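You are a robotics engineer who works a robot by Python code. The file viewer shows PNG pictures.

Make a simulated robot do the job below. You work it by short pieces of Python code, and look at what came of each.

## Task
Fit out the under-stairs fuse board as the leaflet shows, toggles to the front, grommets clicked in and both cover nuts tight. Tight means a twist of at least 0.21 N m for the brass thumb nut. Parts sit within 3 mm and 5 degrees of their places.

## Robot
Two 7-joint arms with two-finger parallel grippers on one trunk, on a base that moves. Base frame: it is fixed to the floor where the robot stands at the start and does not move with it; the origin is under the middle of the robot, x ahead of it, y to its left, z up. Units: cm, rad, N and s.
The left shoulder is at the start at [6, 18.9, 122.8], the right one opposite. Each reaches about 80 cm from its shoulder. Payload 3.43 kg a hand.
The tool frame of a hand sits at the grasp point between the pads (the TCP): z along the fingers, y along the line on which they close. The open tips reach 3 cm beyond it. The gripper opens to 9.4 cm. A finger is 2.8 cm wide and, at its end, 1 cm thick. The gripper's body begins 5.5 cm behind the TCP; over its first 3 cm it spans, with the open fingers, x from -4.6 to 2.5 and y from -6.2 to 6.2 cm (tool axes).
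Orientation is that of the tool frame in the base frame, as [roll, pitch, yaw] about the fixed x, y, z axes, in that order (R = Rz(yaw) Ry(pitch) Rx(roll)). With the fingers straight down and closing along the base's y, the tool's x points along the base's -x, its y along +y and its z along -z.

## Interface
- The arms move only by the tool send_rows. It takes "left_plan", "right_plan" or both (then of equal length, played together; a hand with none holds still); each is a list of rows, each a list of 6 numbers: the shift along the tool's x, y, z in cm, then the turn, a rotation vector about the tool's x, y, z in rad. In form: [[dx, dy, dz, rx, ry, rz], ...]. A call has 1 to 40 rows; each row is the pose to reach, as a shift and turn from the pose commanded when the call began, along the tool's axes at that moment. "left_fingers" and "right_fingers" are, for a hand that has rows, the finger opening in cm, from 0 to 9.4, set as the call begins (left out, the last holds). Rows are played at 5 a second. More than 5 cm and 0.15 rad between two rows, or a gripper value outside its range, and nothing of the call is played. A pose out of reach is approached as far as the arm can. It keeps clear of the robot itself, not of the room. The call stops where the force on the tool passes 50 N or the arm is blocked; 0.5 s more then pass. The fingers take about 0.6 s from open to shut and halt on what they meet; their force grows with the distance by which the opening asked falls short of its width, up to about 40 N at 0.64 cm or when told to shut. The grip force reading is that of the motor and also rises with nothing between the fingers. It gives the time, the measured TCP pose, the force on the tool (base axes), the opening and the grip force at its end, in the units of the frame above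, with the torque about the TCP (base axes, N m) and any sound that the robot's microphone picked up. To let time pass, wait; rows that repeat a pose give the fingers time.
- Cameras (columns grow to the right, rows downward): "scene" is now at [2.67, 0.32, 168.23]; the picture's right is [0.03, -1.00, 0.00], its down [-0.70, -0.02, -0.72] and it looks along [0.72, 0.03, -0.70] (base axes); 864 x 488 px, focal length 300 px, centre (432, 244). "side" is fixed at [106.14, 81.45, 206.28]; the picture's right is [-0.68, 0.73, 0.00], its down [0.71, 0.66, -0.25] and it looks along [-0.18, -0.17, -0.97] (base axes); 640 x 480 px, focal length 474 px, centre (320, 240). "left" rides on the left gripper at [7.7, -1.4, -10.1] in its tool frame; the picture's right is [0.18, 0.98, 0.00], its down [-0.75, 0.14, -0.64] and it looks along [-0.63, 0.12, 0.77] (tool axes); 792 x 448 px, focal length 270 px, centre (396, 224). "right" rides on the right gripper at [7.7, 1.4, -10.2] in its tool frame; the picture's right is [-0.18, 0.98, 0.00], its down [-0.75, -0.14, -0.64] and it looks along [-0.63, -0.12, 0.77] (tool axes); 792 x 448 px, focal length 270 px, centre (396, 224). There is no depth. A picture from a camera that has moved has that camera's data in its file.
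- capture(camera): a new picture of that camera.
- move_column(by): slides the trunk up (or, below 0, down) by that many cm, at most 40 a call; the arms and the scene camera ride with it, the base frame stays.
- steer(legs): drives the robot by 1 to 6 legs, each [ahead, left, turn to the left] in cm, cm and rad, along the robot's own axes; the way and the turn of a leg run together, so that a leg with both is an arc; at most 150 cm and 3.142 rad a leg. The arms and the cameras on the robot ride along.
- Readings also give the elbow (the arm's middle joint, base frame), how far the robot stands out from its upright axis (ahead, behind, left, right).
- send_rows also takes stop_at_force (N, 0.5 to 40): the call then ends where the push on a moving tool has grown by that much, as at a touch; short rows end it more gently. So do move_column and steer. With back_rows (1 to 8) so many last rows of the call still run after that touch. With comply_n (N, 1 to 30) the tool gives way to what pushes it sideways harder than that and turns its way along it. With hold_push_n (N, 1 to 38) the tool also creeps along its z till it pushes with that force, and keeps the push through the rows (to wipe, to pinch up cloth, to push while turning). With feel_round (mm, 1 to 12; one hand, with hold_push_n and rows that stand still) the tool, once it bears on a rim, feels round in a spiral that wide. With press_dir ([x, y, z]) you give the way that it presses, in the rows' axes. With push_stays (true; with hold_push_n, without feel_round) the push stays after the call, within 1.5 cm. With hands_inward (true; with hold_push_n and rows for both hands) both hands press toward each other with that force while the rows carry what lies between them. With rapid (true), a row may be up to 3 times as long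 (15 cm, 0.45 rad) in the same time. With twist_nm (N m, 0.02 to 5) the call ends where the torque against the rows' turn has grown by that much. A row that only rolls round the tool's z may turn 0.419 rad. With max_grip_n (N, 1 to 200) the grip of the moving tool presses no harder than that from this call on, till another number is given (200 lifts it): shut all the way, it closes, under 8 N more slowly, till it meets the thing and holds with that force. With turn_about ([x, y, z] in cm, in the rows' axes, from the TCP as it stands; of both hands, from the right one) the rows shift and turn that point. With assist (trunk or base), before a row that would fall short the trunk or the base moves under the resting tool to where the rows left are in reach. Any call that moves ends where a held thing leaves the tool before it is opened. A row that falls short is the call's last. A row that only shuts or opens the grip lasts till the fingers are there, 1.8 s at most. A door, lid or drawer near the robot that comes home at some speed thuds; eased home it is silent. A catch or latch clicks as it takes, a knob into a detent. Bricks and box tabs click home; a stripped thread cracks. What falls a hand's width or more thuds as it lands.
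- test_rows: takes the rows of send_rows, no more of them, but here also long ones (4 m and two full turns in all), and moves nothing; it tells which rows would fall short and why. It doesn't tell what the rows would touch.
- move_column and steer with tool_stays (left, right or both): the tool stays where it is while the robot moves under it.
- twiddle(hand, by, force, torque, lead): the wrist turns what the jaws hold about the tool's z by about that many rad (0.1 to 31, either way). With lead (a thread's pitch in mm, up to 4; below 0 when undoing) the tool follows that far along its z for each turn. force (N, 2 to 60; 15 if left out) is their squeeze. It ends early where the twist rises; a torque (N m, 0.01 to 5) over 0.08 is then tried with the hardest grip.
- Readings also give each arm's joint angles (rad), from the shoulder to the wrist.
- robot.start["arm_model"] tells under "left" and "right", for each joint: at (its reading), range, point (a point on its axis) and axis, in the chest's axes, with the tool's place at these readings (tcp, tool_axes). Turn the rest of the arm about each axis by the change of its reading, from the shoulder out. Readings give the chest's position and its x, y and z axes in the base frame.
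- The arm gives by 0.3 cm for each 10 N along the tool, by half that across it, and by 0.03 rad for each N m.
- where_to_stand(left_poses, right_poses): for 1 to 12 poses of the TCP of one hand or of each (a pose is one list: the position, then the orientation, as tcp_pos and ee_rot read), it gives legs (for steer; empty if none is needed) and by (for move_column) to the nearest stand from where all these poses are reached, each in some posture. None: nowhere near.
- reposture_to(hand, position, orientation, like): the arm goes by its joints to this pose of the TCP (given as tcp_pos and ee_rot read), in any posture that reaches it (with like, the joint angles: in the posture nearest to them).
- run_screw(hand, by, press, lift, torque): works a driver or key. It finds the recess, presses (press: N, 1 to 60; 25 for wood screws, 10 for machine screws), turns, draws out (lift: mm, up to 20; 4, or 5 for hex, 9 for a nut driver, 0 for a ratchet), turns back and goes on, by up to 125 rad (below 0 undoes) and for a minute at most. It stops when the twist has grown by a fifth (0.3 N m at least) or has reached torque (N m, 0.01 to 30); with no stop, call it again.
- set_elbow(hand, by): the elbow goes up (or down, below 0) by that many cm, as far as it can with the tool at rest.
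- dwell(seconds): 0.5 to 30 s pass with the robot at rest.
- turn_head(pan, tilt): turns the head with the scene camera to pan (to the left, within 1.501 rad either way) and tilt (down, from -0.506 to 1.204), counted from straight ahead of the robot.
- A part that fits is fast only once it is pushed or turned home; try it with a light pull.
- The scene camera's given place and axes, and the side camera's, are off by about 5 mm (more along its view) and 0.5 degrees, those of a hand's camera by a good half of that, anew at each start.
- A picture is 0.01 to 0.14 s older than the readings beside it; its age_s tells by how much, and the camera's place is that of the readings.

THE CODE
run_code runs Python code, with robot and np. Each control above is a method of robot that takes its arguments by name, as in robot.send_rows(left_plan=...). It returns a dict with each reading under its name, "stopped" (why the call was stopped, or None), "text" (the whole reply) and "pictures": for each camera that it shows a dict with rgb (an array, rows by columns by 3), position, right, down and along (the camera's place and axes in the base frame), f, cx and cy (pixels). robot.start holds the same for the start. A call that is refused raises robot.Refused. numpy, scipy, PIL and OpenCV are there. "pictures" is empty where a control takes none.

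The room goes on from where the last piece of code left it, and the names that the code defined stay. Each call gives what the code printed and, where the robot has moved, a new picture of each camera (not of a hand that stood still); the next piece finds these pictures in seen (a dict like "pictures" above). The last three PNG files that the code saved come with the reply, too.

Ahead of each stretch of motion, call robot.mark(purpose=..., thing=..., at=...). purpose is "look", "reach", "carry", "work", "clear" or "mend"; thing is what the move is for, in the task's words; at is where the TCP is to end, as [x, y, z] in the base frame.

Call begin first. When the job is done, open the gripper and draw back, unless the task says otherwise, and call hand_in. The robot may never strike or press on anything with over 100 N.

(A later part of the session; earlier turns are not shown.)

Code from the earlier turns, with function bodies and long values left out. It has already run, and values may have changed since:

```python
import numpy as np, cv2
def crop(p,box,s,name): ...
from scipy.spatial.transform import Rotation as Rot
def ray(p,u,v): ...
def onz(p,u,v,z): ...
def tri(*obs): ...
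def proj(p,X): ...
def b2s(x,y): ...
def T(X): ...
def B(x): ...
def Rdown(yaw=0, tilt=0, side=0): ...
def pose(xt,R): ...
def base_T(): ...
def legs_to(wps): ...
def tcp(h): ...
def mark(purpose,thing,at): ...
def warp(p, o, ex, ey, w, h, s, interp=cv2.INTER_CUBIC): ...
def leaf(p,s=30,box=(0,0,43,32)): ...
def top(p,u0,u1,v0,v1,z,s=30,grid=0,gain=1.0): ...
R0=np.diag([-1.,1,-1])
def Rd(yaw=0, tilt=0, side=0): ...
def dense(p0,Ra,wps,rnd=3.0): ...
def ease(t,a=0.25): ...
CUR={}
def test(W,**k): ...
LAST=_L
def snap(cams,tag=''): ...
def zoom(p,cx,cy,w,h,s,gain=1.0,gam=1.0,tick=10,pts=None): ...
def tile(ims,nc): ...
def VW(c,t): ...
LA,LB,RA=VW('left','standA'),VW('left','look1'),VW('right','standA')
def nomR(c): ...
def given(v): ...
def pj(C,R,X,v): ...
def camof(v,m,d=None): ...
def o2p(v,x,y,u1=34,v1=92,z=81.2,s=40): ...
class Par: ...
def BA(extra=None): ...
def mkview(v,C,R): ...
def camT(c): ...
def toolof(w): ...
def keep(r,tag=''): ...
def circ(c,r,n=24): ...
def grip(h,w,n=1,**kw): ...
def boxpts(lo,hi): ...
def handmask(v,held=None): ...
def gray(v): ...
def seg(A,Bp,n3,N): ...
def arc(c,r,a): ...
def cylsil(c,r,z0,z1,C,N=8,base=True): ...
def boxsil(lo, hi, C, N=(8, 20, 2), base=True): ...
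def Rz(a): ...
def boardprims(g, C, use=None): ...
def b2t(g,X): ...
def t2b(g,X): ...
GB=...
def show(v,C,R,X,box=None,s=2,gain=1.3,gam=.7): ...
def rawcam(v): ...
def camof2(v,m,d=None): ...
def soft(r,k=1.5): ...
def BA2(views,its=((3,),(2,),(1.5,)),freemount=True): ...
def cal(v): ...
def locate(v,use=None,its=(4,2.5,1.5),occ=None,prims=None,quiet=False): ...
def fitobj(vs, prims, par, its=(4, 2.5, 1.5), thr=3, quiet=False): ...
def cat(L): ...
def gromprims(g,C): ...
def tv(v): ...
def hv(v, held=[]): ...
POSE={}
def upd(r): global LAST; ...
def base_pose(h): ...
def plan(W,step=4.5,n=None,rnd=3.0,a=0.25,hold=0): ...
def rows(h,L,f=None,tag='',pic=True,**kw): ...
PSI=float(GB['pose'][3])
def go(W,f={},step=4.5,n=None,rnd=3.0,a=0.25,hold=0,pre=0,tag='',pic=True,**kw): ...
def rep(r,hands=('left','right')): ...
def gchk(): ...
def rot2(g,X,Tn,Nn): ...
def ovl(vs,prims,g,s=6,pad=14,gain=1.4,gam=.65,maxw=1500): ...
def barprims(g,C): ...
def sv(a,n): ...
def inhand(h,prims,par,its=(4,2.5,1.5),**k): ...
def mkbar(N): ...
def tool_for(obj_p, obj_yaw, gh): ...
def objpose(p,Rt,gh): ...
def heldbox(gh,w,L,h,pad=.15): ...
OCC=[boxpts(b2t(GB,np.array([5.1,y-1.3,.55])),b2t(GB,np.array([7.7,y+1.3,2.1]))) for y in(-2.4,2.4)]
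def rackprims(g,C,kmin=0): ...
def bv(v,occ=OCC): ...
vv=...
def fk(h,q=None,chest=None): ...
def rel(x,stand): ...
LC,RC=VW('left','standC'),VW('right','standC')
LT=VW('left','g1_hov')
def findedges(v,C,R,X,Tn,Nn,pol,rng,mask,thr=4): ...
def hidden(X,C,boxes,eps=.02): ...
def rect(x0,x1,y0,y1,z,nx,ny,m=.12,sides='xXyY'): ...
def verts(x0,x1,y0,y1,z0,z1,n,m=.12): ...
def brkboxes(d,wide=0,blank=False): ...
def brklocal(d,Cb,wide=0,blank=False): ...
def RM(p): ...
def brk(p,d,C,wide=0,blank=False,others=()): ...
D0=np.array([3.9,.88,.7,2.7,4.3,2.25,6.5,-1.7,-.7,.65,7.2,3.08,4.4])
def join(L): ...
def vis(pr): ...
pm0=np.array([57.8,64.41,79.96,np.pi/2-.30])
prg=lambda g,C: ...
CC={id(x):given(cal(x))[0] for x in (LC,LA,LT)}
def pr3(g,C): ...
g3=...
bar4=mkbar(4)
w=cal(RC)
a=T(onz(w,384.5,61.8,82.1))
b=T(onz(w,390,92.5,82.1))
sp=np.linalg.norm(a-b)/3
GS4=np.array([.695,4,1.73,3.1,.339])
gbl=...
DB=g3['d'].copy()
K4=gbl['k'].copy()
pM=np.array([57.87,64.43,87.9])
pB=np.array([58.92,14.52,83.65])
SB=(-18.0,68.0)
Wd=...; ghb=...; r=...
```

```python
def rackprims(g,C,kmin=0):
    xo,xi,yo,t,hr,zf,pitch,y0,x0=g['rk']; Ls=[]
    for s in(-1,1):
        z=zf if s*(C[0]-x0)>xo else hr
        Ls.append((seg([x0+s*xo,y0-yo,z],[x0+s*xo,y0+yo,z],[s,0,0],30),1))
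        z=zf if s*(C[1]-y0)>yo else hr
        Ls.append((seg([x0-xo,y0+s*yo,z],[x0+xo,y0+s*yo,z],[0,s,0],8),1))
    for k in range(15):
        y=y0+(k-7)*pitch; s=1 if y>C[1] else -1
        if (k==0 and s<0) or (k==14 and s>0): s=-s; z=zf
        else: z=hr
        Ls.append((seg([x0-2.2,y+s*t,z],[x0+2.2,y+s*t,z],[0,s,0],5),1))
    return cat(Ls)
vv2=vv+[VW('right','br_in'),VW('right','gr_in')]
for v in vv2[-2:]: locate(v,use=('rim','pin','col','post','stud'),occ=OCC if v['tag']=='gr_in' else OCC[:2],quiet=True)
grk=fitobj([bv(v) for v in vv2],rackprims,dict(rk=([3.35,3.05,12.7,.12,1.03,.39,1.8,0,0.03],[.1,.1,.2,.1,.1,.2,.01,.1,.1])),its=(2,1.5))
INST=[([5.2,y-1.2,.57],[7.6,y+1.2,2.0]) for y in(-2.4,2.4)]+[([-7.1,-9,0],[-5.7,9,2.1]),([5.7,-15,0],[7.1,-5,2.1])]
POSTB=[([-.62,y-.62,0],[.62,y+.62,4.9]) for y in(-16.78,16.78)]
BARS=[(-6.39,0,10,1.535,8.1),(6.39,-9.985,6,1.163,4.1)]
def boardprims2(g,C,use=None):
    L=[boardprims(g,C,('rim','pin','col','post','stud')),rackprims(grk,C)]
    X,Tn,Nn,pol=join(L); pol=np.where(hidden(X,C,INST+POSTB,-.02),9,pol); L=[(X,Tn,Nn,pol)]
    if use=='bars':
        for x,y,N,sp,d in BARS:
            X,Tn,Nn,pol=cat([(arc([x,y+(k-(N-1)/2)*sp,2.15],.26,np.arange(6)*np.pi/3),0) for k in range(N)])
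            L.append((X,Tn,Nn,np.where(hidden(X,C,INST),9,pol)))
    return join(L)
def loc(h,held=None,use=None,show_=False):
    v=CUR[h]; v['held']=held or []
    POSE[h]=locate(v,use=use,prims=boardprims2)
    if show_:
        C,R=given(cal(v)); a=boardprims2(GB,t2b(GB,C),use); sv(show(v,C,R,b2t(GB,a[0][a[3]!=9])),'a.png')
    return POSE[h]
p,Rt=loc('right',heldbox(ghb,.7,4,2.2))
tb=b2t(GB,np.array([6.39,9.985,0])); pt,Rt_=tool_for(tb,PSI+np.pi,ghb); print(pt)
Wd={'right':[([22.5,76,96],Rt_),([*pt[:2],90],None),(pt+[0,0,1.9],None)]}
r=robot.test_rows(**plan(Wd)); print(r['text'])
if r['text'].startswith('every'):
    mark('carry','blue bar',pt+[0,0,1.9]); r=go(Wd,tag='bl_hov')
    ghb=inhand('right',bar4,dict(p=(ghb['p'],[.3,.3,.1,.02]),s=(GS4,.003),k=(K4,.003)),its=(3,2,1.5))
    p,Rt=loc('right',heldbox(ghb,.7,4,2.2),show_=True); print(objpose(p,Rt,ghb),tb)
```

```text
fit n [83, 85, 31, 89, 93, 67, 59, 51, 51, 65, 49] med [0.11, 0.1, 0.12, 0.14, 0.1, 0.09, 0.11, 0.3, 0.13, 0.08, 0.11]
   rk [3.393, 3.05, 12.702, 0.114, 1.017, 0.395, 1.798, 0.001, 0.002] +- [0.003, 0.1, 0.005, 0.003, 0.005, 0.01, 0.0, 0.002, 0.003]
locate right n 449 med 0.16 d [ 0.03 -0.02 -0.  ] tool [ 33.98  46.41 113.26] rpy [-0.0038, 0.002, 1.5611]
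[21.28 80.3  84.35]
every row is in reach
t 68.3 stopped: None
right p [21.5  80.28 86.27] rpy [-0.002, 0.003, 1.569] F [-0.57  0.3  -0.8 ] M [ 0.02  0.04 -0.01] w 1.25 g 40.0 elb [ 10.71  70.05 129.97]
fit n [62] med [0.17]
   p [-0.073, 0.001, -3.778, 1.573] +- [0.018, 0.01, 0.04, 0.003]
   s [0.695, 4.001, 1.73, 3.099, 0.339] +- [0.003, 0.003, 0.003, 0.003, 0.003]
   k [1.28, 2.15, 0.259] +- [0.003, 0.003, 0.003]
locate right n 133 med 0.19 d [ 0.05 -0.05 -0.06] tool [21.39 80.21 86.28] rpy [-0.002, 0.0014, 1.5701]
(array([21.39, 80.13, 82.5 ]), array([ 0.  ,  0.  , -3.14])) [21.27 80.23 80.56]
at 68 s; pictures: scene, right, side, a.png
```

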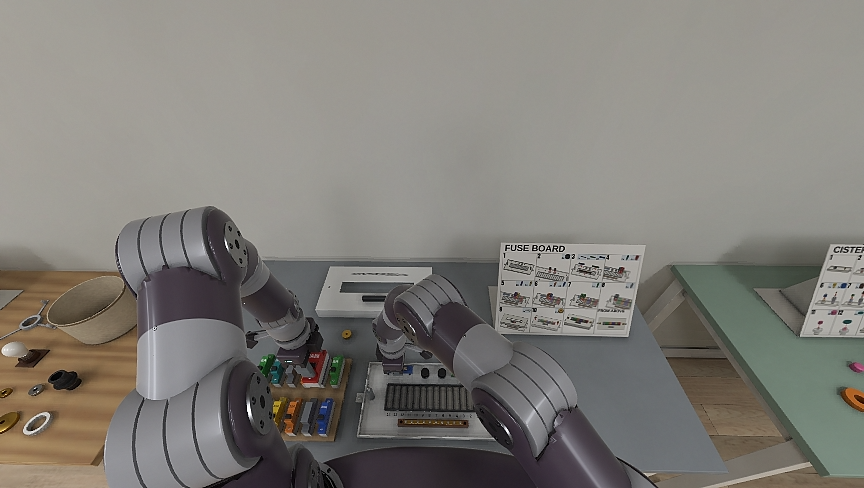

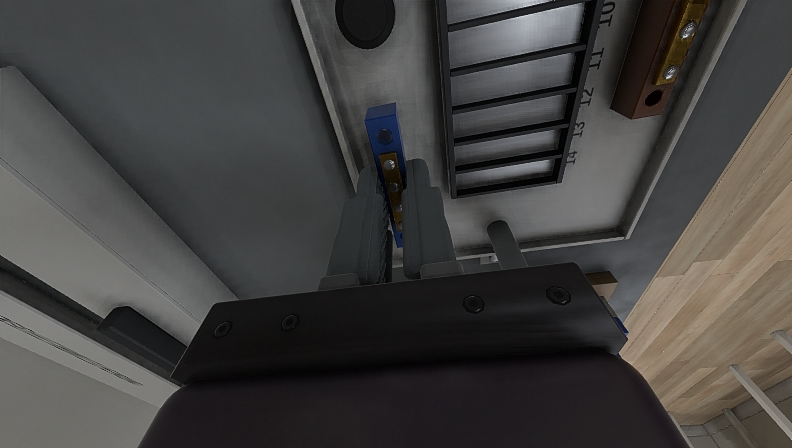

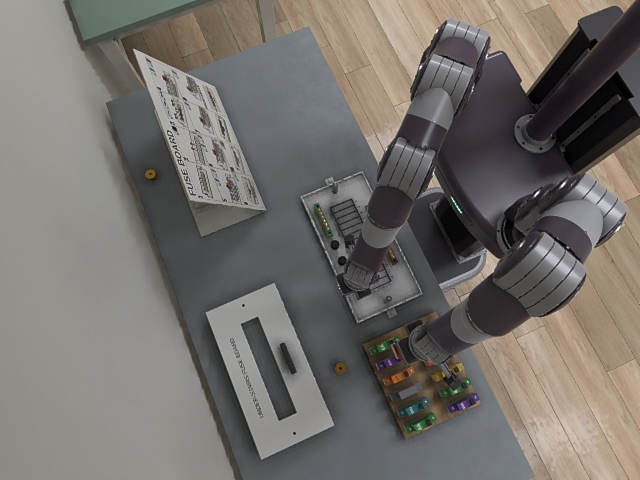

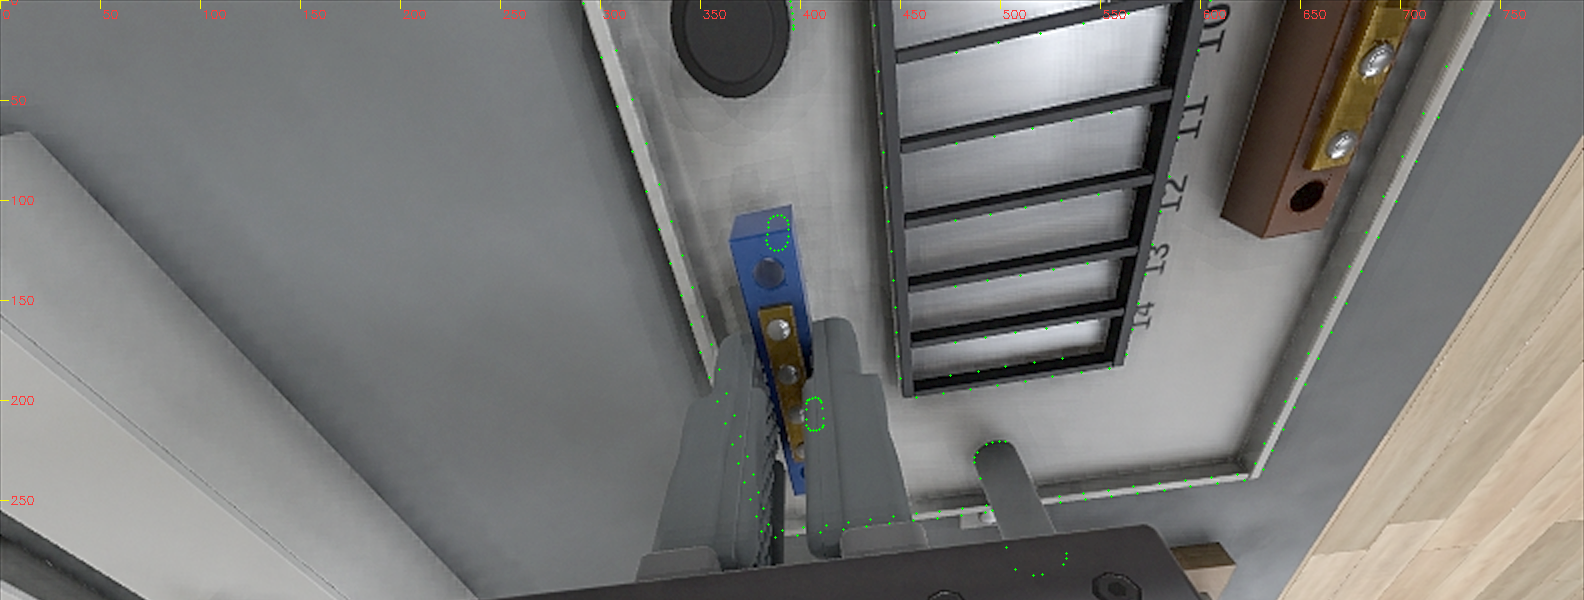

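```python
pt,Rt_=tool_for(tb,PSI+np.pi,ghb)
mark('work','blue bar',pt)
r=rows('right',[(pt+[0,0,z],Rt_) for z in(1.7,1.4,1.1,.75,.35,0,-.25,-.5)],stop_at_force=8,tag='bl_in')
ghb=inhand('right',bar4,dict(p=(ghb['p'],[.3,.3,.1,.02]),s=(GS4,.003),k=(K4,.003)),its=(2,1.5))
p,Rt=loc('right',heldbox(ghb,.7,4,2.2)); print(objpose(p,Rt,ghb),tb)
prm=lambda g,C: brk(g['p'],DB,C,1)
ghm=inhand('left',prm,dict(p=([0.1,0,-7.9,np.pi/2,0,0],[.3,.1,.15,.02,.02,.005])),its=(3,2,1.5))
sv(tile(ovl([hv(CUR['left'])],vis(prm),ghm,6),1),'a.png')
```

```text
t 70.5 stopped: stopped in row 8 (right hand): the force on the tool changed by as much as was asked; the commanded pose now lies on the row's line, as far along as the tool got
right p [21.2  80.39 84.39] rpy [-0.005, 0.0, 1.573] F [ 0.7  -0.35 -0.4 ] M [ 0.05 -0.01  0.  ] w 1.25 g 40.1 elb [ 10.16  70.56 128.31]
fit n [64] med [0.21]
   p [-0.09, 0.009, -3.757, 1.573] +- [0.017, 0.009, 0.038, 0.002]
   s [0.694, 4.001, 1.73, 3.1, 0.34] +- [0.003, 0.003, 0.003, 0.003, 0.003]
   k [1.28, 2.15, 0.259] +- [0.003, 0.003, 0.003]
locate right n 110 med 0.15 d [ 0.09 -0.01  0.  ] tool [21.2  80.36 84.41] rpy [-0.0038, -0.0001, 1.5725]
(array([21.21, 80.27, 80.66]), array([-0.  ,  0.  , -3.14])) [21.27 80.23 80.56]
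fit n [84] med [0.26]
   p [0.062, -0.049, -7.932, 1.57, 0.02, 0.008] +- [0.014, 0.015, 0.03, 0.003, 0.003, 0.003]
at 70 s; pictures: scene, right, side, a.png
```

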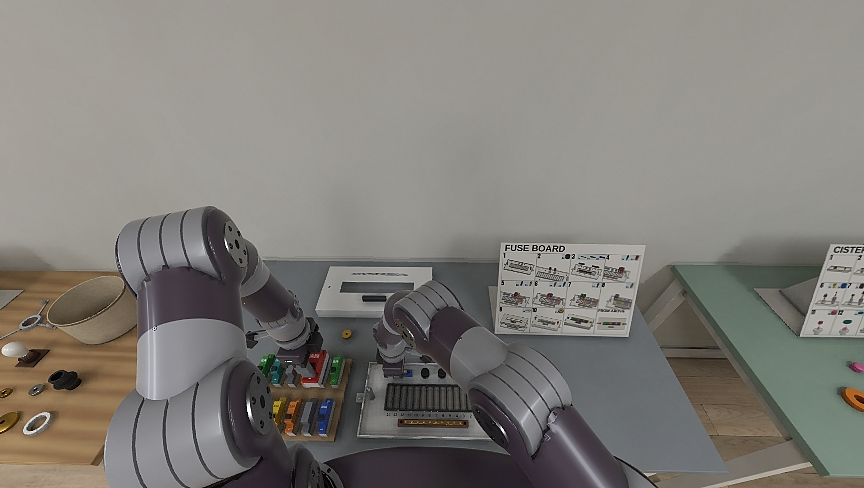

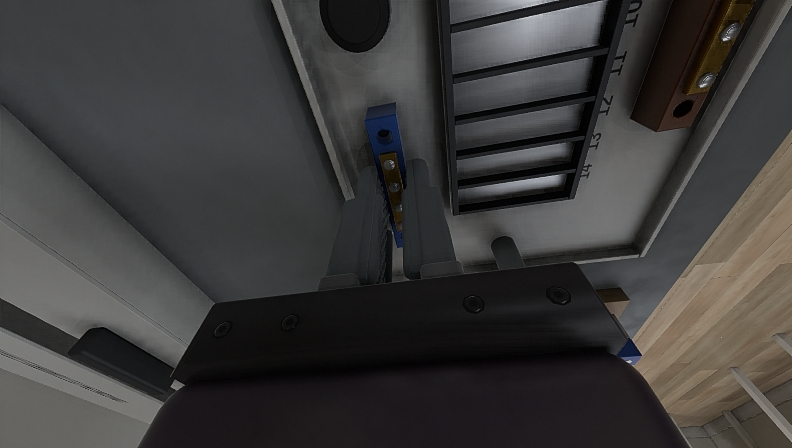

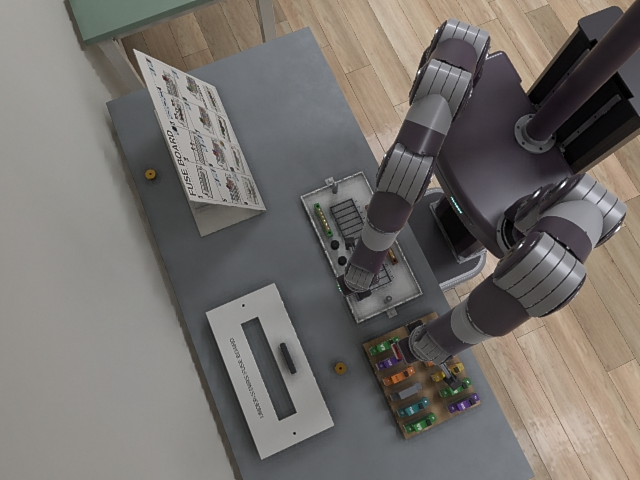

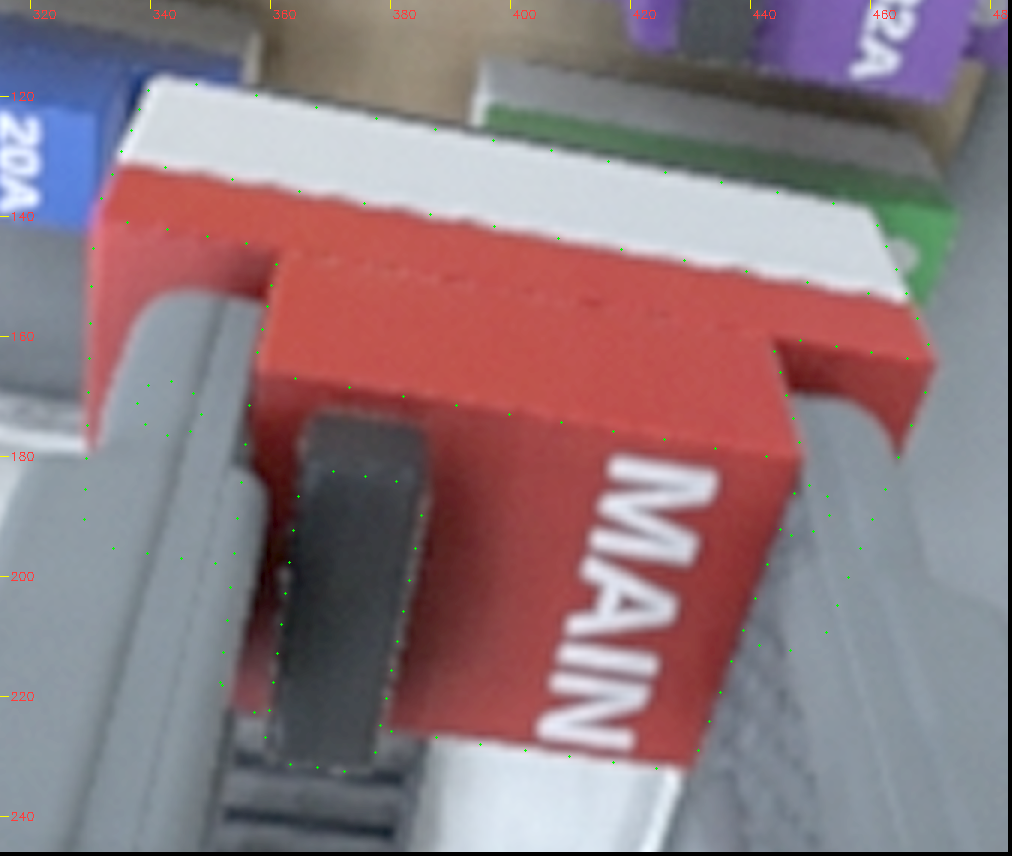

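```python
def plan2(W,lag,**k):
    o={}
    for h in W: o.update(plan({h:W[h]},**k))
    for h in W: o[h+'_plan']=[[0.]*6]*lag.get(h,0)+o[h+'_plan']
    n=max(len(x) for x in o.values())
    return {k:x+[x[-1]]*(n-len(x)) for k,x in o.items()}
def path_of(h,pl): p0,Ra=base_pose(h); return np.array([p0+Ra@np.array(x[:3]) for x in pl[h+'_plan']])
def send(pl,f={},tag='',pic=True,**kw):
    hs=[k[:-5] for k in pl]; a=dict(pl)
    for h,x in f.items(): a[h+'_fingers']=float(x)
    r=upd(robot.send_rows(**a,**kw)); rep(r,hs)
    if pic: snap(hs,tag)
    return r
INST.append(([5.7,6,0],[7.1,14,2.1])); BARS.append((6.39,9.985,4,1.28,3.1))
def slot(k): return b2t(GB,np.array([0,(k-7.5)*1.8,.395]))
mark('clear','blue bar',tcp('right')[0]); grip('right',2.7)
ts=slot(1.5); ghm['p']=np.array([.1,0,-7.91,np.pi/2]); pt,Rt_=tool_for(ts,PSI,ghm); print(pt)
Wd={'right':[([21.2,80.35,92],None),([26,42,98],None)],'left':[([15.3,72,97],Rt_),([*pt[:2],93],None),(pt+[0,0,1.2],None)]}
pl=plan2(Wd,{'left':3}); print(np.round(np.linalg.norm(path_of('left',pl)[:,:2]-path_of('right',pl)[:,:2],axis=1)))
r=robot.test_rows(**pl); print(r['text'])
if r['text'].startswith('every'):
    mark('carry','main switch',pt+[0,0,1.2]); r=send(pl,tag='m_hov')
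```

```text
t 71.0 stopped: None
right p [21.15 80.41 84.57] rpy [0.007, -0.0, 1.57] F [-0.37 -0.16  0.6 ] M [-0.02 -0.03 -0.02] w 2.69 g 0.1 elb [ 10.27  70.7  128.13]
[14.96 59.52 88.87]
[19. 19. 19. 21. 24. 25. 25. 25. 25. 25. 26. 25. 23. 21. 21. 21.]
every row is in reach
t 75.2 stopped: None
right p [25.86 41.96 98.1 ] rpy [0.002, -0.004, 1.572] F [0.38 0.38 1.2 ] M [0.   0.   0.01] w 2.69 g 0.0 elb [ 11.76  45.12 141.74]
left p [15.05 59.67 89.88] rpy [0.001, 0.0, -1.568] F [-0.16 -0.39 -2.2 ] M [-0.   -0.02 -0.02] w 4.44 g 40.7 elb [  7.09  67.93 135.04]
at 75 s; pictures: scene, right, left, side
```

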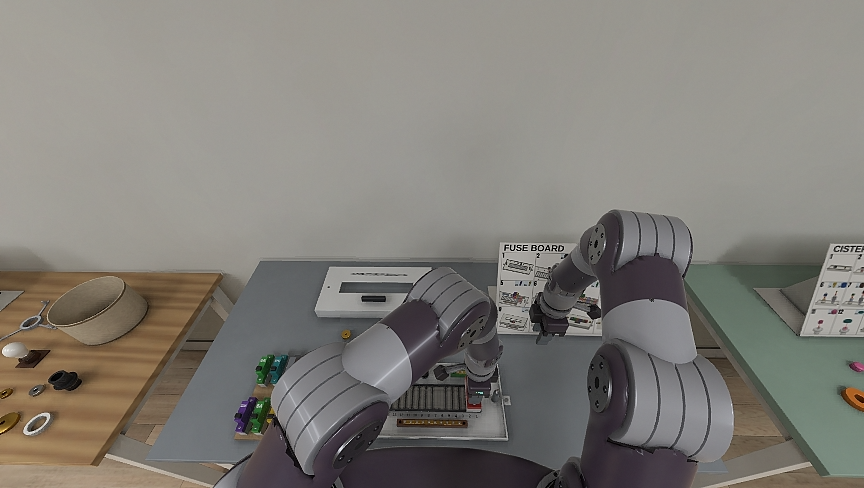

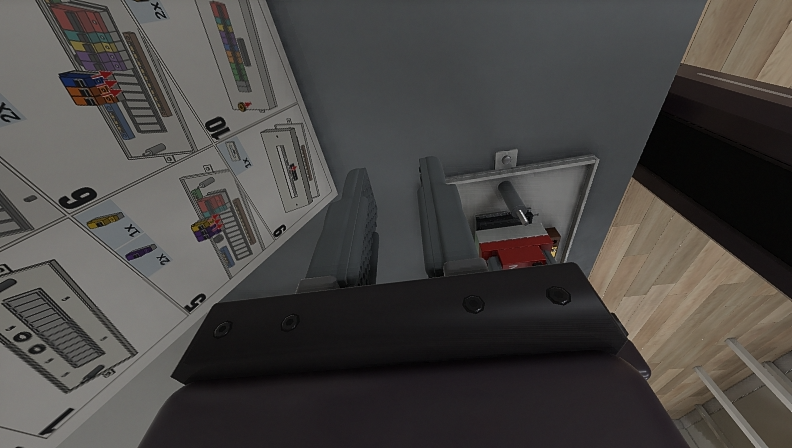

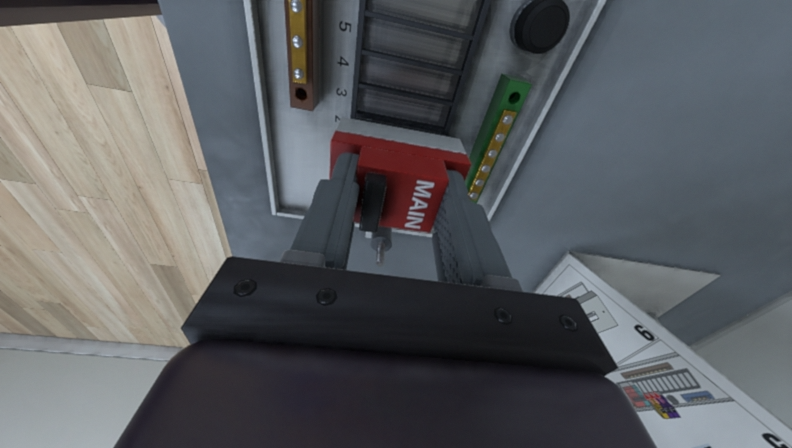

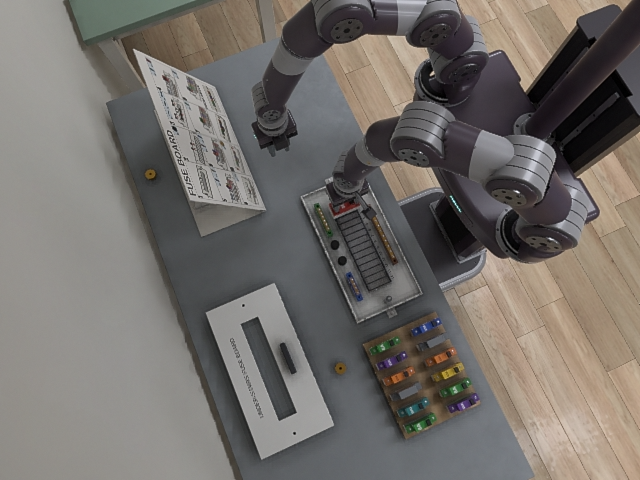

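```python
LM=VW('left','bl_at'); LSB=VW('left','standB')
p,Rt=loc('left',heldbox(ghm,3.9,1.8,7.3),show_=True); loc('right')
Hm=hv(LM); Hh=hv(CUR['left']); Hh=(Hh[0],Hh[1]+1e-7,Hh[2],Hh[3])
VS=[tv(LC),tv(LA),tv(LT),Hm,Hh]
def pr5(g,C):
    i=[k for k,x in enumerate(VS) if np.array_equal(x[1],C)][0]
    if i==0: return brk(g['pm'],g['d'],C,1)
    if i==3: return brk(g['h0'],g['d'],C,1)
    if i==4: return brk(g['h1'],g['d'],C,1)
    a=brk(g['pg'],g['d'],C)
    return a if i==1 else join([a,brk(g['pb'],g['d'],C)])
g5=fitobj(VS,pr5,dict(pm=(g3['pm'],[.3,.3,.04,.05]),pg=(g3['pg'],[.3,.3,.4,.03]),pb=(g3['pb'],[.3,.3,.4,.03]),h0=([.11,-.07,-7.9,np.pi/2],[.3,.3,.06,.02]),h1=([.1,0,-7.9,np.pi/2,0,0],[.3,.1,.15,.02,.02,.01]),d=(DB,.2)),its=(2,1.5,1.5))
sv(tile(ovl(VS[3:],vis(pr5),g5,5),2),'b.png')
```

```text
locate left n 100 med 0.14 d [-0.03 -0.   -0.05] tool [15.02 59.64 89.82] rpy [0.0016, 0.0006, -1.5669]
locate right n 96 med 0.14 d [ 0.13  0.06 -0.05] tool [25.92 42.08 97.96] rpy [0.001, -0.0033, 1.5723]
fit n [135, 139, 198, 109, 78] med [0.24, 0.24, 0.13, 0.22, 0.25]
   pm [57.877, 64.428, 79.957, 1.273] +- [0.016, 0.007, 0.035, 0.003]
   pg [20.606, 97.215, 80.633, 0.006] +- [0.007, 0.013, 0.045, 0.003]
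   pb [9.071, 97.168, 80.539, 0.005] +- [0.017, 0.006, 0.067, 0.002]
   h0 [0.106, -0.071, -7.893, 1.571] +- [0.016, 0.006, 0.039, 0.003]
   h1 [0.08, -0.037, -7.894, 1.565, 0.011, 0.012] +- [0.02, 0.018, 0.048, 0.003, 0.004, 0.003]
   d [3.889, 0.867, 0.745, 2.988, 4.232, 2.257, 6.434, -1.802, -0.825, 0.635, 7.312, 3.119, 4.286] +- [0.007, 0.005, 0.051, 0.047, 0.045, 0.006, 0.043, 0.009, 0.008, 0.01, 0.044, 0.011, 0.047]
at 75 s; pictures: a.png, b.png
```

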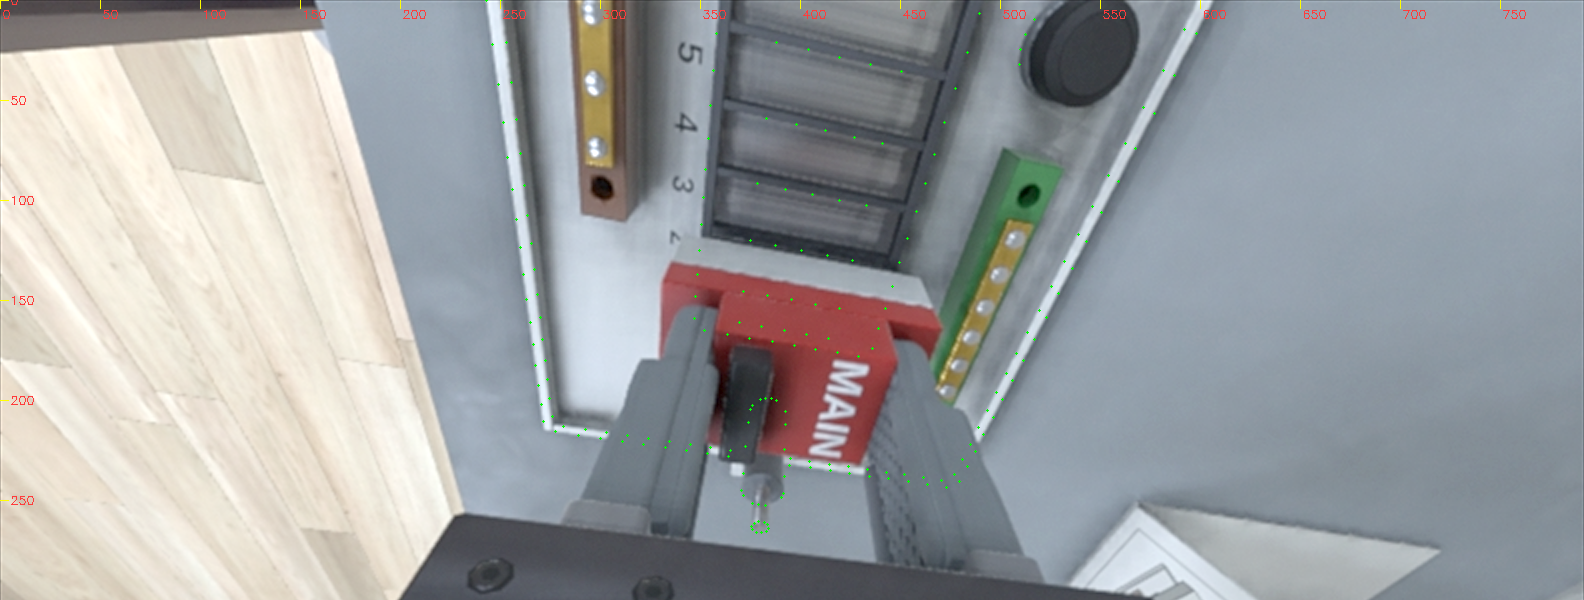

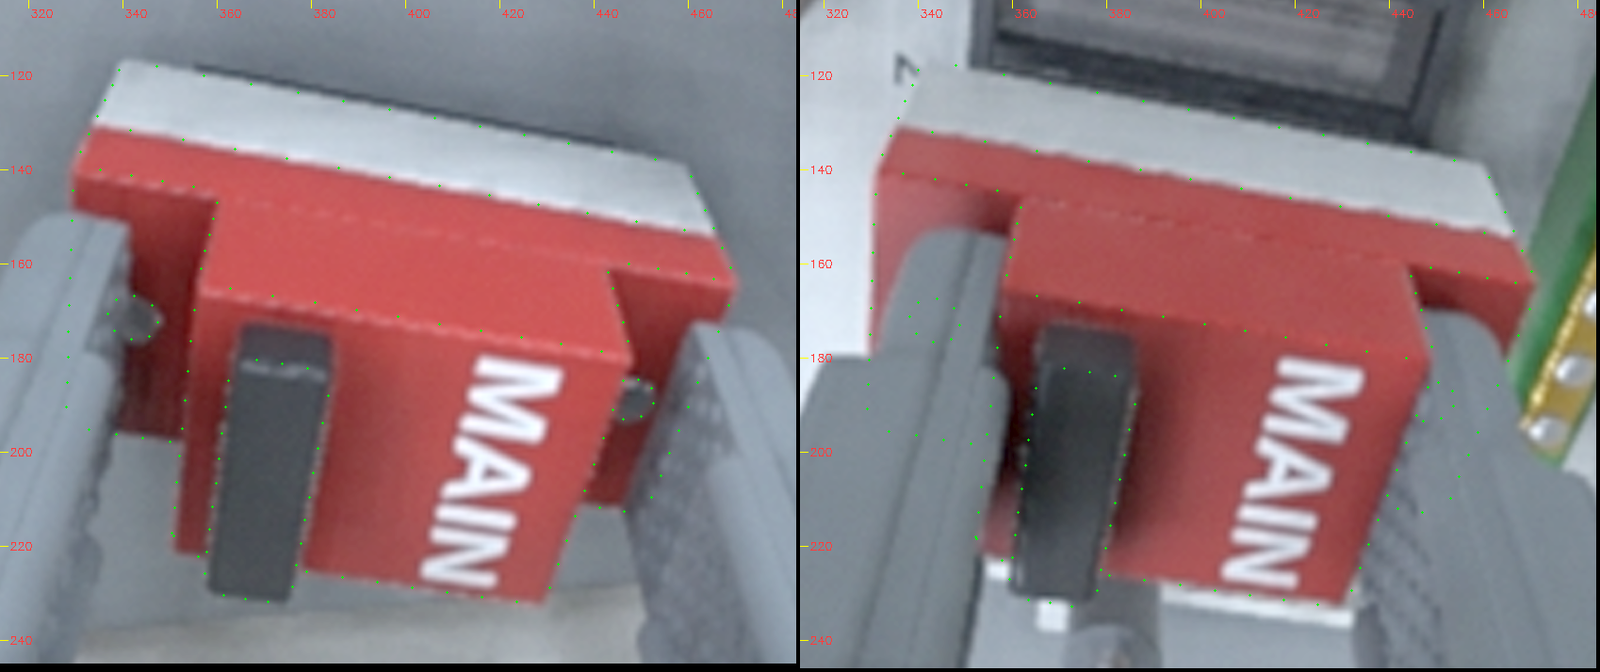

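```python
DB=g5['d'].copy()
ghm['p']=np.array([.095,-.035,-7.89,np.pi/2]); pt,Rt_=tool_for(ts,PSI,ghm); print(pt)
mark('work','main switch',pt)
r=rows('left',[(pt+[0,0,z],Rt_) for z in(.9,.7,.45,.2,-.05,-.3,-.55,-.8)],stop_at_force=12,tag='m_in')
prm=lambda g,C: brk(g['p'],DB,C,1)
gq=inhand('left',prm,dict(p=([*ghm['p'],0,0],[.3,.1,.15,.02,.02,.01])),its=(3,2,1.5))
p,Rt=loc('left',heldbox(ghm,3.9,1.8,7.3)); print(objpose(p,Rt,gq),ts)
```

```text
[14.99 59.52 88.85]
t 77.4 stopped: stopped in row 8 (left hand): the force on the tool changed by as much as was asked; the commanded pose now lies on the row's line, as far along as the tool got
left p [14.81 59.42 88.93] rpy [0.004, 0.004, -1.567] F [0.9  2.46 0.8 ] M [ 0.16 -0.08  0.02] w 4.44 g 40.0 elb [  7.01  67.47 134.23]
fit n [79] med [0.28]
   p [0.088, -0.036, -7.916, 1.565, 0.012, 0.011] +- [0.015, 0.017, 0.032, 0.003, 0.003, 0.003]
locate left n 96 med 0.15 d [-0.    0.03 -0.1 ] tool [14.93 59.41 88.83] rpy [0.0043, 0.0051, -1.567]
(array([14.93, 59.36, 80.91]), array([ 0.01, -0.  , -0.  ])) [14.96 59.42 80.96]
at 77 s; pictures: scene, left, side
```

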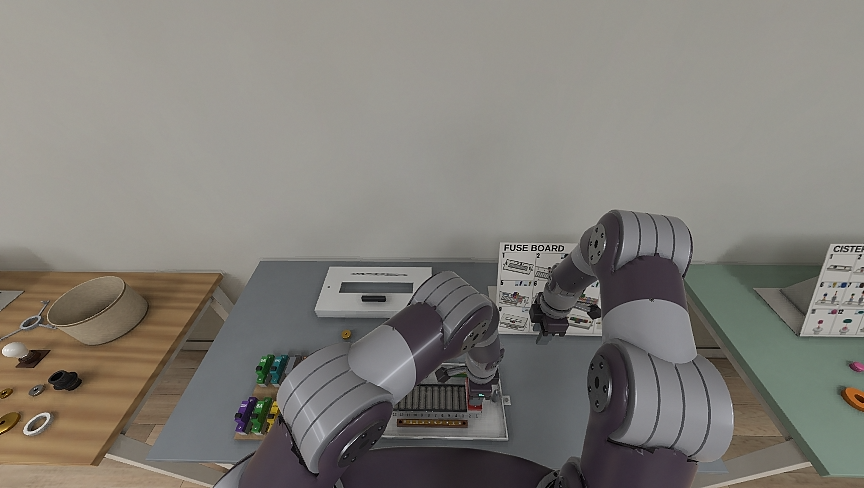

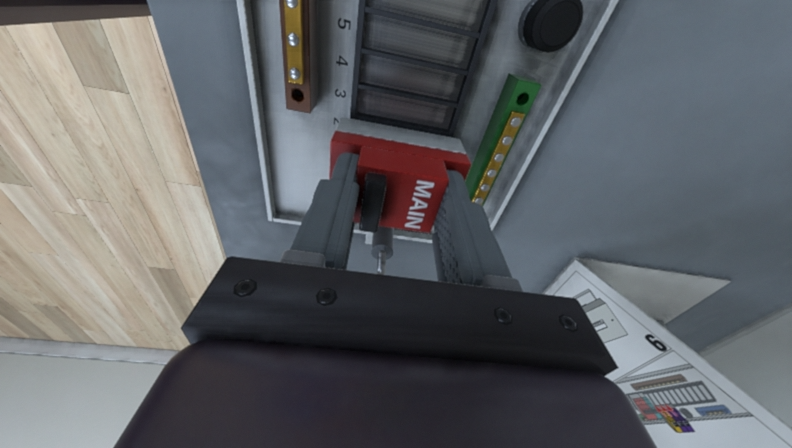

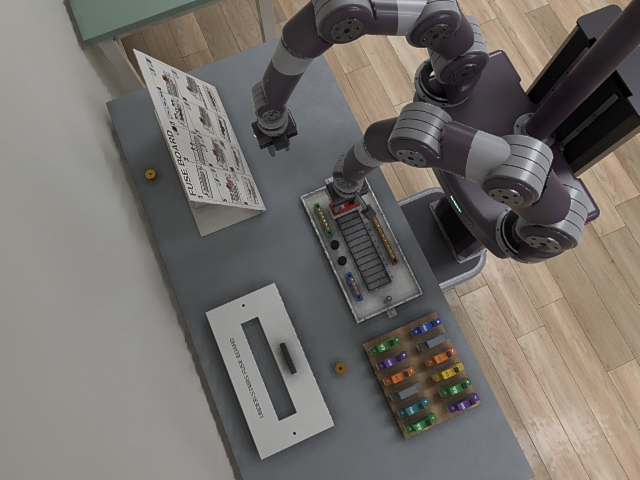

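```python
wt=cal(LT)
for q in [(399.3,55.2),(496,77),(547.5,87),(593,97),(636,106.5),(377.5,185.5),(416,191.7)]: print(T(onz(wt,*q,80.6+4.29)))
LSB['held']=heldbox(ghm,3.9,1.8,7.3)
```

```text
[ 5.98 97.12 84.89]
[  5.99 104.8   84.89]
[  5.89 109.12  84.89]
[  5.88 113.16  84.89]
[  5.87 117.14  84.89]
[17.49 97.17 84.89]
[ 17.48 101.17  84.89]
at 77 s; pictures: none, as the robot has not moved
```

```python
NAMES=[['blue','blankF','orangeF','yellow','greenF','purpleF'],['greenB1','purpleB','orangeB','blankB','teal','greenB2']]
TR={n:np.array([[9.05,20.6][i],97.17+4*k,80.58,0.004]) for i in(0,1) for k,n in enumerate(NAMES[i])}
def trprims(n):
    oth=[(TR[m],0,m.startswith('blank')) for m in TR if m!=n and np.linalg.norm(TR[m][:2]-TR[n][:2])<13]
    return lambda g,C: brk(g['p'],DB,C,0,n.startswith('blank'),oth)
def tvh(v): return (v,*given(cal(v)),handmask(v))
VT=[tvh(LT),tvh(LSB),tvh(LA)]
for n in TR:
    gq=fitobj(VT,trprims(n),dict(p=(TR[n],[.3,.3,.04,.04])),its=(3,2,1.5),quiet=True); TR[n]=gq['p']; print(n,np.round(TR[n],3).tolist())
allp=lambda g,C: join([trprims(n)(dict(p=TR[n]),C) for n in TR])
sv(tile(ovl(VT[:1],vis(allp),None,4),1),'a.png')
```

```text
blue [9.053, 97.164, 80.619, 0.006]
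blankF [9.048, 101.158, 80.631, 0.006]
orangeF [9.038, 105.173, 80.6, 0.006]
yellow [9.04, 109.206, 80.566, 0.006]
greenF [9.037, 113.23, 80.552, 0.007]
purpleF [9.026, 117.245, 80.525, 0.008]
greenB1 [20.604, 97.198, 80.647, 0.004]
purpleB [20.617, 101.197, 80.647, 0.005]
orangeB [20.614, 105.199, 80.637, 0.004]
blankB [20.611, 109.209, 80.624, 0.01]
teal [20.572, 113.203, 80.62, 0.012]
greenB2 [20.588, 117.195, 80.604, 0.014]
at 77 s; pictures: a.png
```

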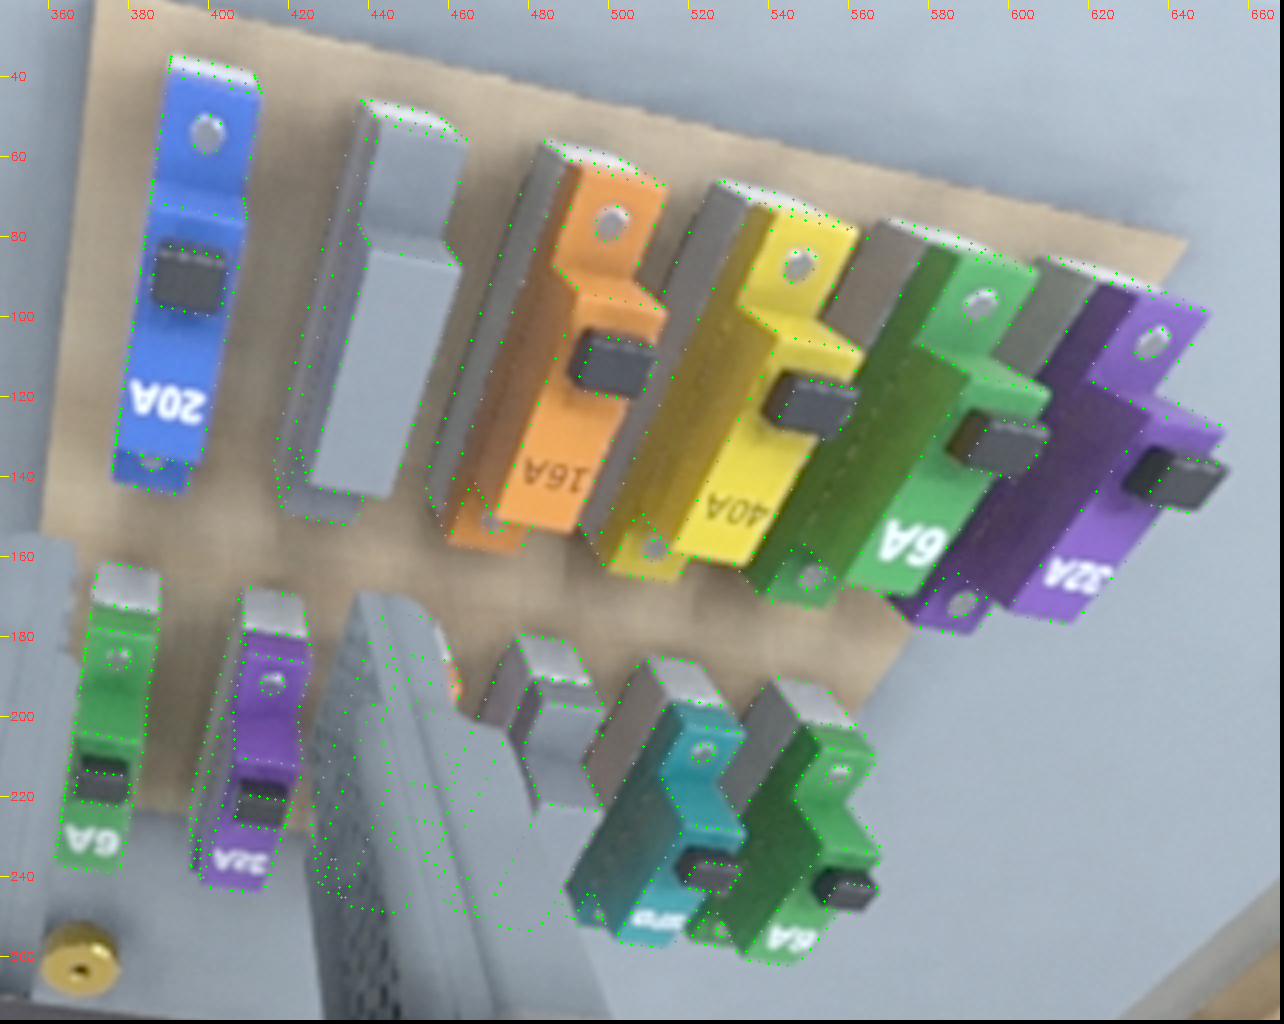

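```python
GOFF=0.85; GZ=7.9
PLACED=[]
def install(name,k,wide=0):
    p=np.array([0,(k-7.5)*1.8,.395]); PLACED.append((name,k,wide))
    for lo,hi in brkboxes(DB,wide,name.startswith('blank')): INST.append((p+lo,p+hi))
def reach(name):
    o=TR[name]; yaw=o[3]-np.pi/2; Rg=Rd(yaw); pg=o[:3]+Rz(yaw)@np.array([-GOFF,0,GZ]); pg[2]=80.6+GZ
    p0=base_pose('left')[0]
    Wd={'left':[([*p0[:2],94],None),([*pg[:2],94.5],Rg),(pg,None)]}
    mark('reach',name.rstrip('FB12')+(' plate' if name.startswith('blank') else ' breaker'),pg)
    r=go(Wd,tag=name+'_at',rnd=3)
    v=CUR['left']; w=tv(v)
    gq=fitobj([w],trprims(name),dict(p=(o,[.4,.4,.1,.04])),its=(6,4,2,1.5))
    p,Rt=toolof(cal(v)); H=Rt@R0; rel_=np.r_[H.T@(gq['p'][:3]-p),gq['p'][3]-np.arctan2(H[1,0],H[0,0])]
    print('in hand',np.round(rel_,3).tolist()); 
    return r,gq,rel_,w
install('main',1.5,1)
mark('clear','main switch',tcp('left')[0]); grip('left',6.3)
r,gq,rel_,w=reach('teal')
sv(tile(ovl([w],vis(trprims('teal')),gq,5,30),1),'a.png')
```

```text
t 78.1 stopped: None
left p [14.89 59.23 88.89] rpy [0.004, 0.004, -1.567] F [-1.1  -0.48  0.4 ] M [0.   0.   0.02] w 6.34 g 0.1 elb [  6.95  67.23 134.67]
t 83.2 stopped: None
left p [ 20.59 114.06  88.36] rpy [-0.004, -0.002, -1.555] F [ 0.91 -0.59  0.5 ] M [0.   0.   0.01] w 6.34 g 0.1 elb [ 10.44 105.76 132.89]
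fit n [73] med [0.3]
   p [20.609, 113.086, 80.599, 0.012] +- [0.007, 0.021, 0.031, 0.004]
in hand [0.844, -0.015, -7.725, 1.567]
at 83 s; pictures: scene, left, side, a.png
```

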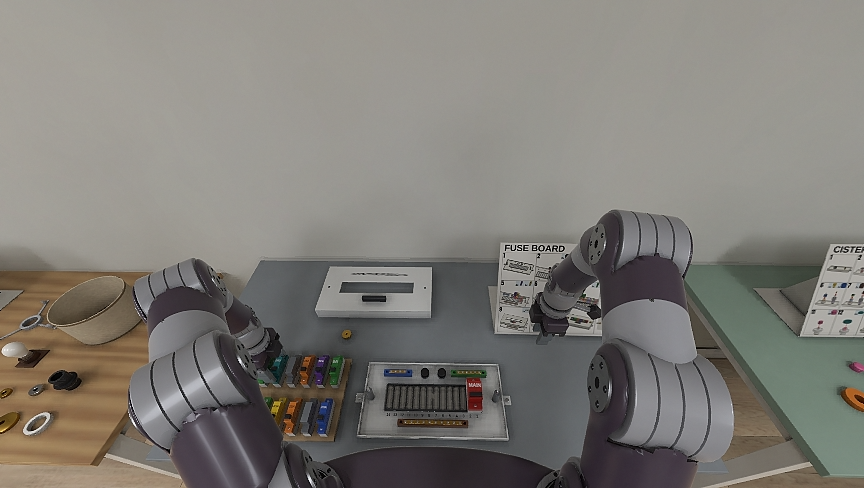

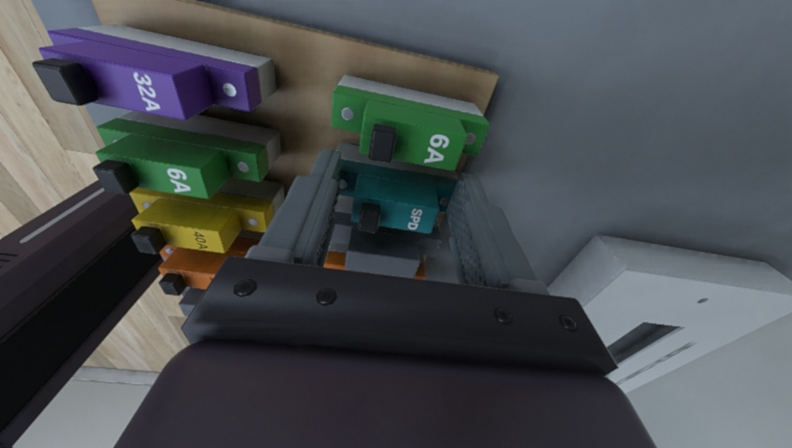

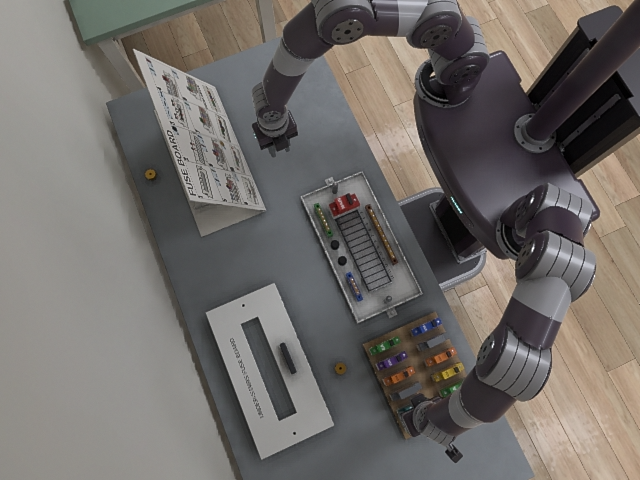

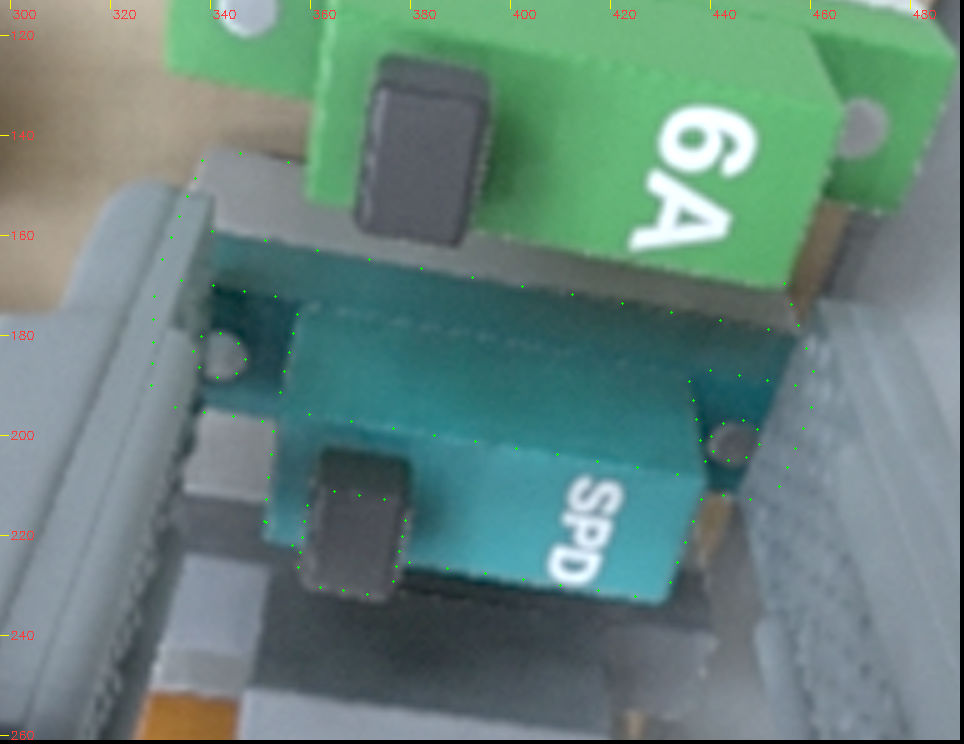

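```python
def label(name): return name.rstrip('FB12')+(' plate' if name.startswith('blank') else ' breaker')
def measure(name,rel_,k,show_=False):
    bl=name.startswith('blank'); pr=lambda g,C: brk(g['p'],DB,C,0,bl)
    gq=inhand('left',pr,dict(p=([rel_[0],-.03,rel_[2],np.pi/2,0,0],[.15,.08,.06,.01,.01,.006])),its=(3,2,1.5))
    p,Rt=loc('left',heldbox(gq,3.9,.9,7.3),use='bars')
    H=Rt@R0; foot=p+H@gq['p'][:3]; Ro=H@RM(gq['p']); e=Rot.from_matrix(Rz(PSI).T@Ro).as_euler('xyz')
    print('foot - seat (board axes)',np.round((foot-slot(k))@Rz(PSI),3).tolist(),'rpy',np.round(e,3).tolist())
    if show_:
        v=CUR['left']; C,R=given(cal(v)); a=boardprims2(GB,t2b(GB,C),'bars'); X=b2t(GB,a[0][a[3]!=9])
        X2=vis(pr)(gq,hv(v)[1])[0]@H.T+p
        sv(show(v,C,R,np.r_[X,X2],(396,130,400,260),3),'a.png')
    return gq
def carry(name,rel_,k,show_=True):
    grip('left',0)
    if not 4.2<LAST['left_width']<4.6: print('BAD GRIP'); return None
    TR.pop(name); gh=dict(p=np.array([rel_[0],-.03,rel_[2],np.pi/2])); pt,Rt_=tool_for(slot(k),PSI,gh); p0=base_pose('left')[0]
    zc=88.9-rel_[2]+.3
    Wd={'left':[([*p0[:2],zc+1],None),([pt[0],pt[1]+1.6,zc+.5],Rt_),(pt+[0,.55,1.15],None)]}
    mark('carry',label(name),pt+[0,.55,1.15]); r=go(Wd,tag=name+'_hov',rnd=2.5)
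    return measure(name,rel_,k,show_)
gq=carry('teal',rel_,3)
```

```text
t 84.2 stopped: None
left p [ 20.59 114.08  88.35] rpy [-0.006, -0.003, -1.555] F [-0.11  0.5   0.6 ] M [ 0.01 -0.02  0.02] w 4.39 g 40.0 elb [ 10.22 105.92 132.75]
t 89.1 stopped: None
left p [14.71 63.74 89.71] rpy [-0.001, 0.004, -1.571] F [-0.17  0.14 -0.9 ] M [ 0.    0.   -0.01] w 4.39 g 39.6 elb [  7.86  70.11 135.86]
fit n [49] med [0.17]
   p [0.835, -0.002, -7.689, 1.561, 0.014, 0.0] +- [0.021, 0.019, 0.042, 0.004, 0.004, 0.003]
locate left n 128 med 0.16 d [-0.02  0.06 -0.11] tool [14.7  63.74 89.57] rpy [0.0009, 0.0035, -1.569]
foot - seat (board axes) [-0.234, 0.807, 0.921] rpy [0.018, -0.001, -0.011]
at 89 s; pictures: scene, left, side, a.png
```

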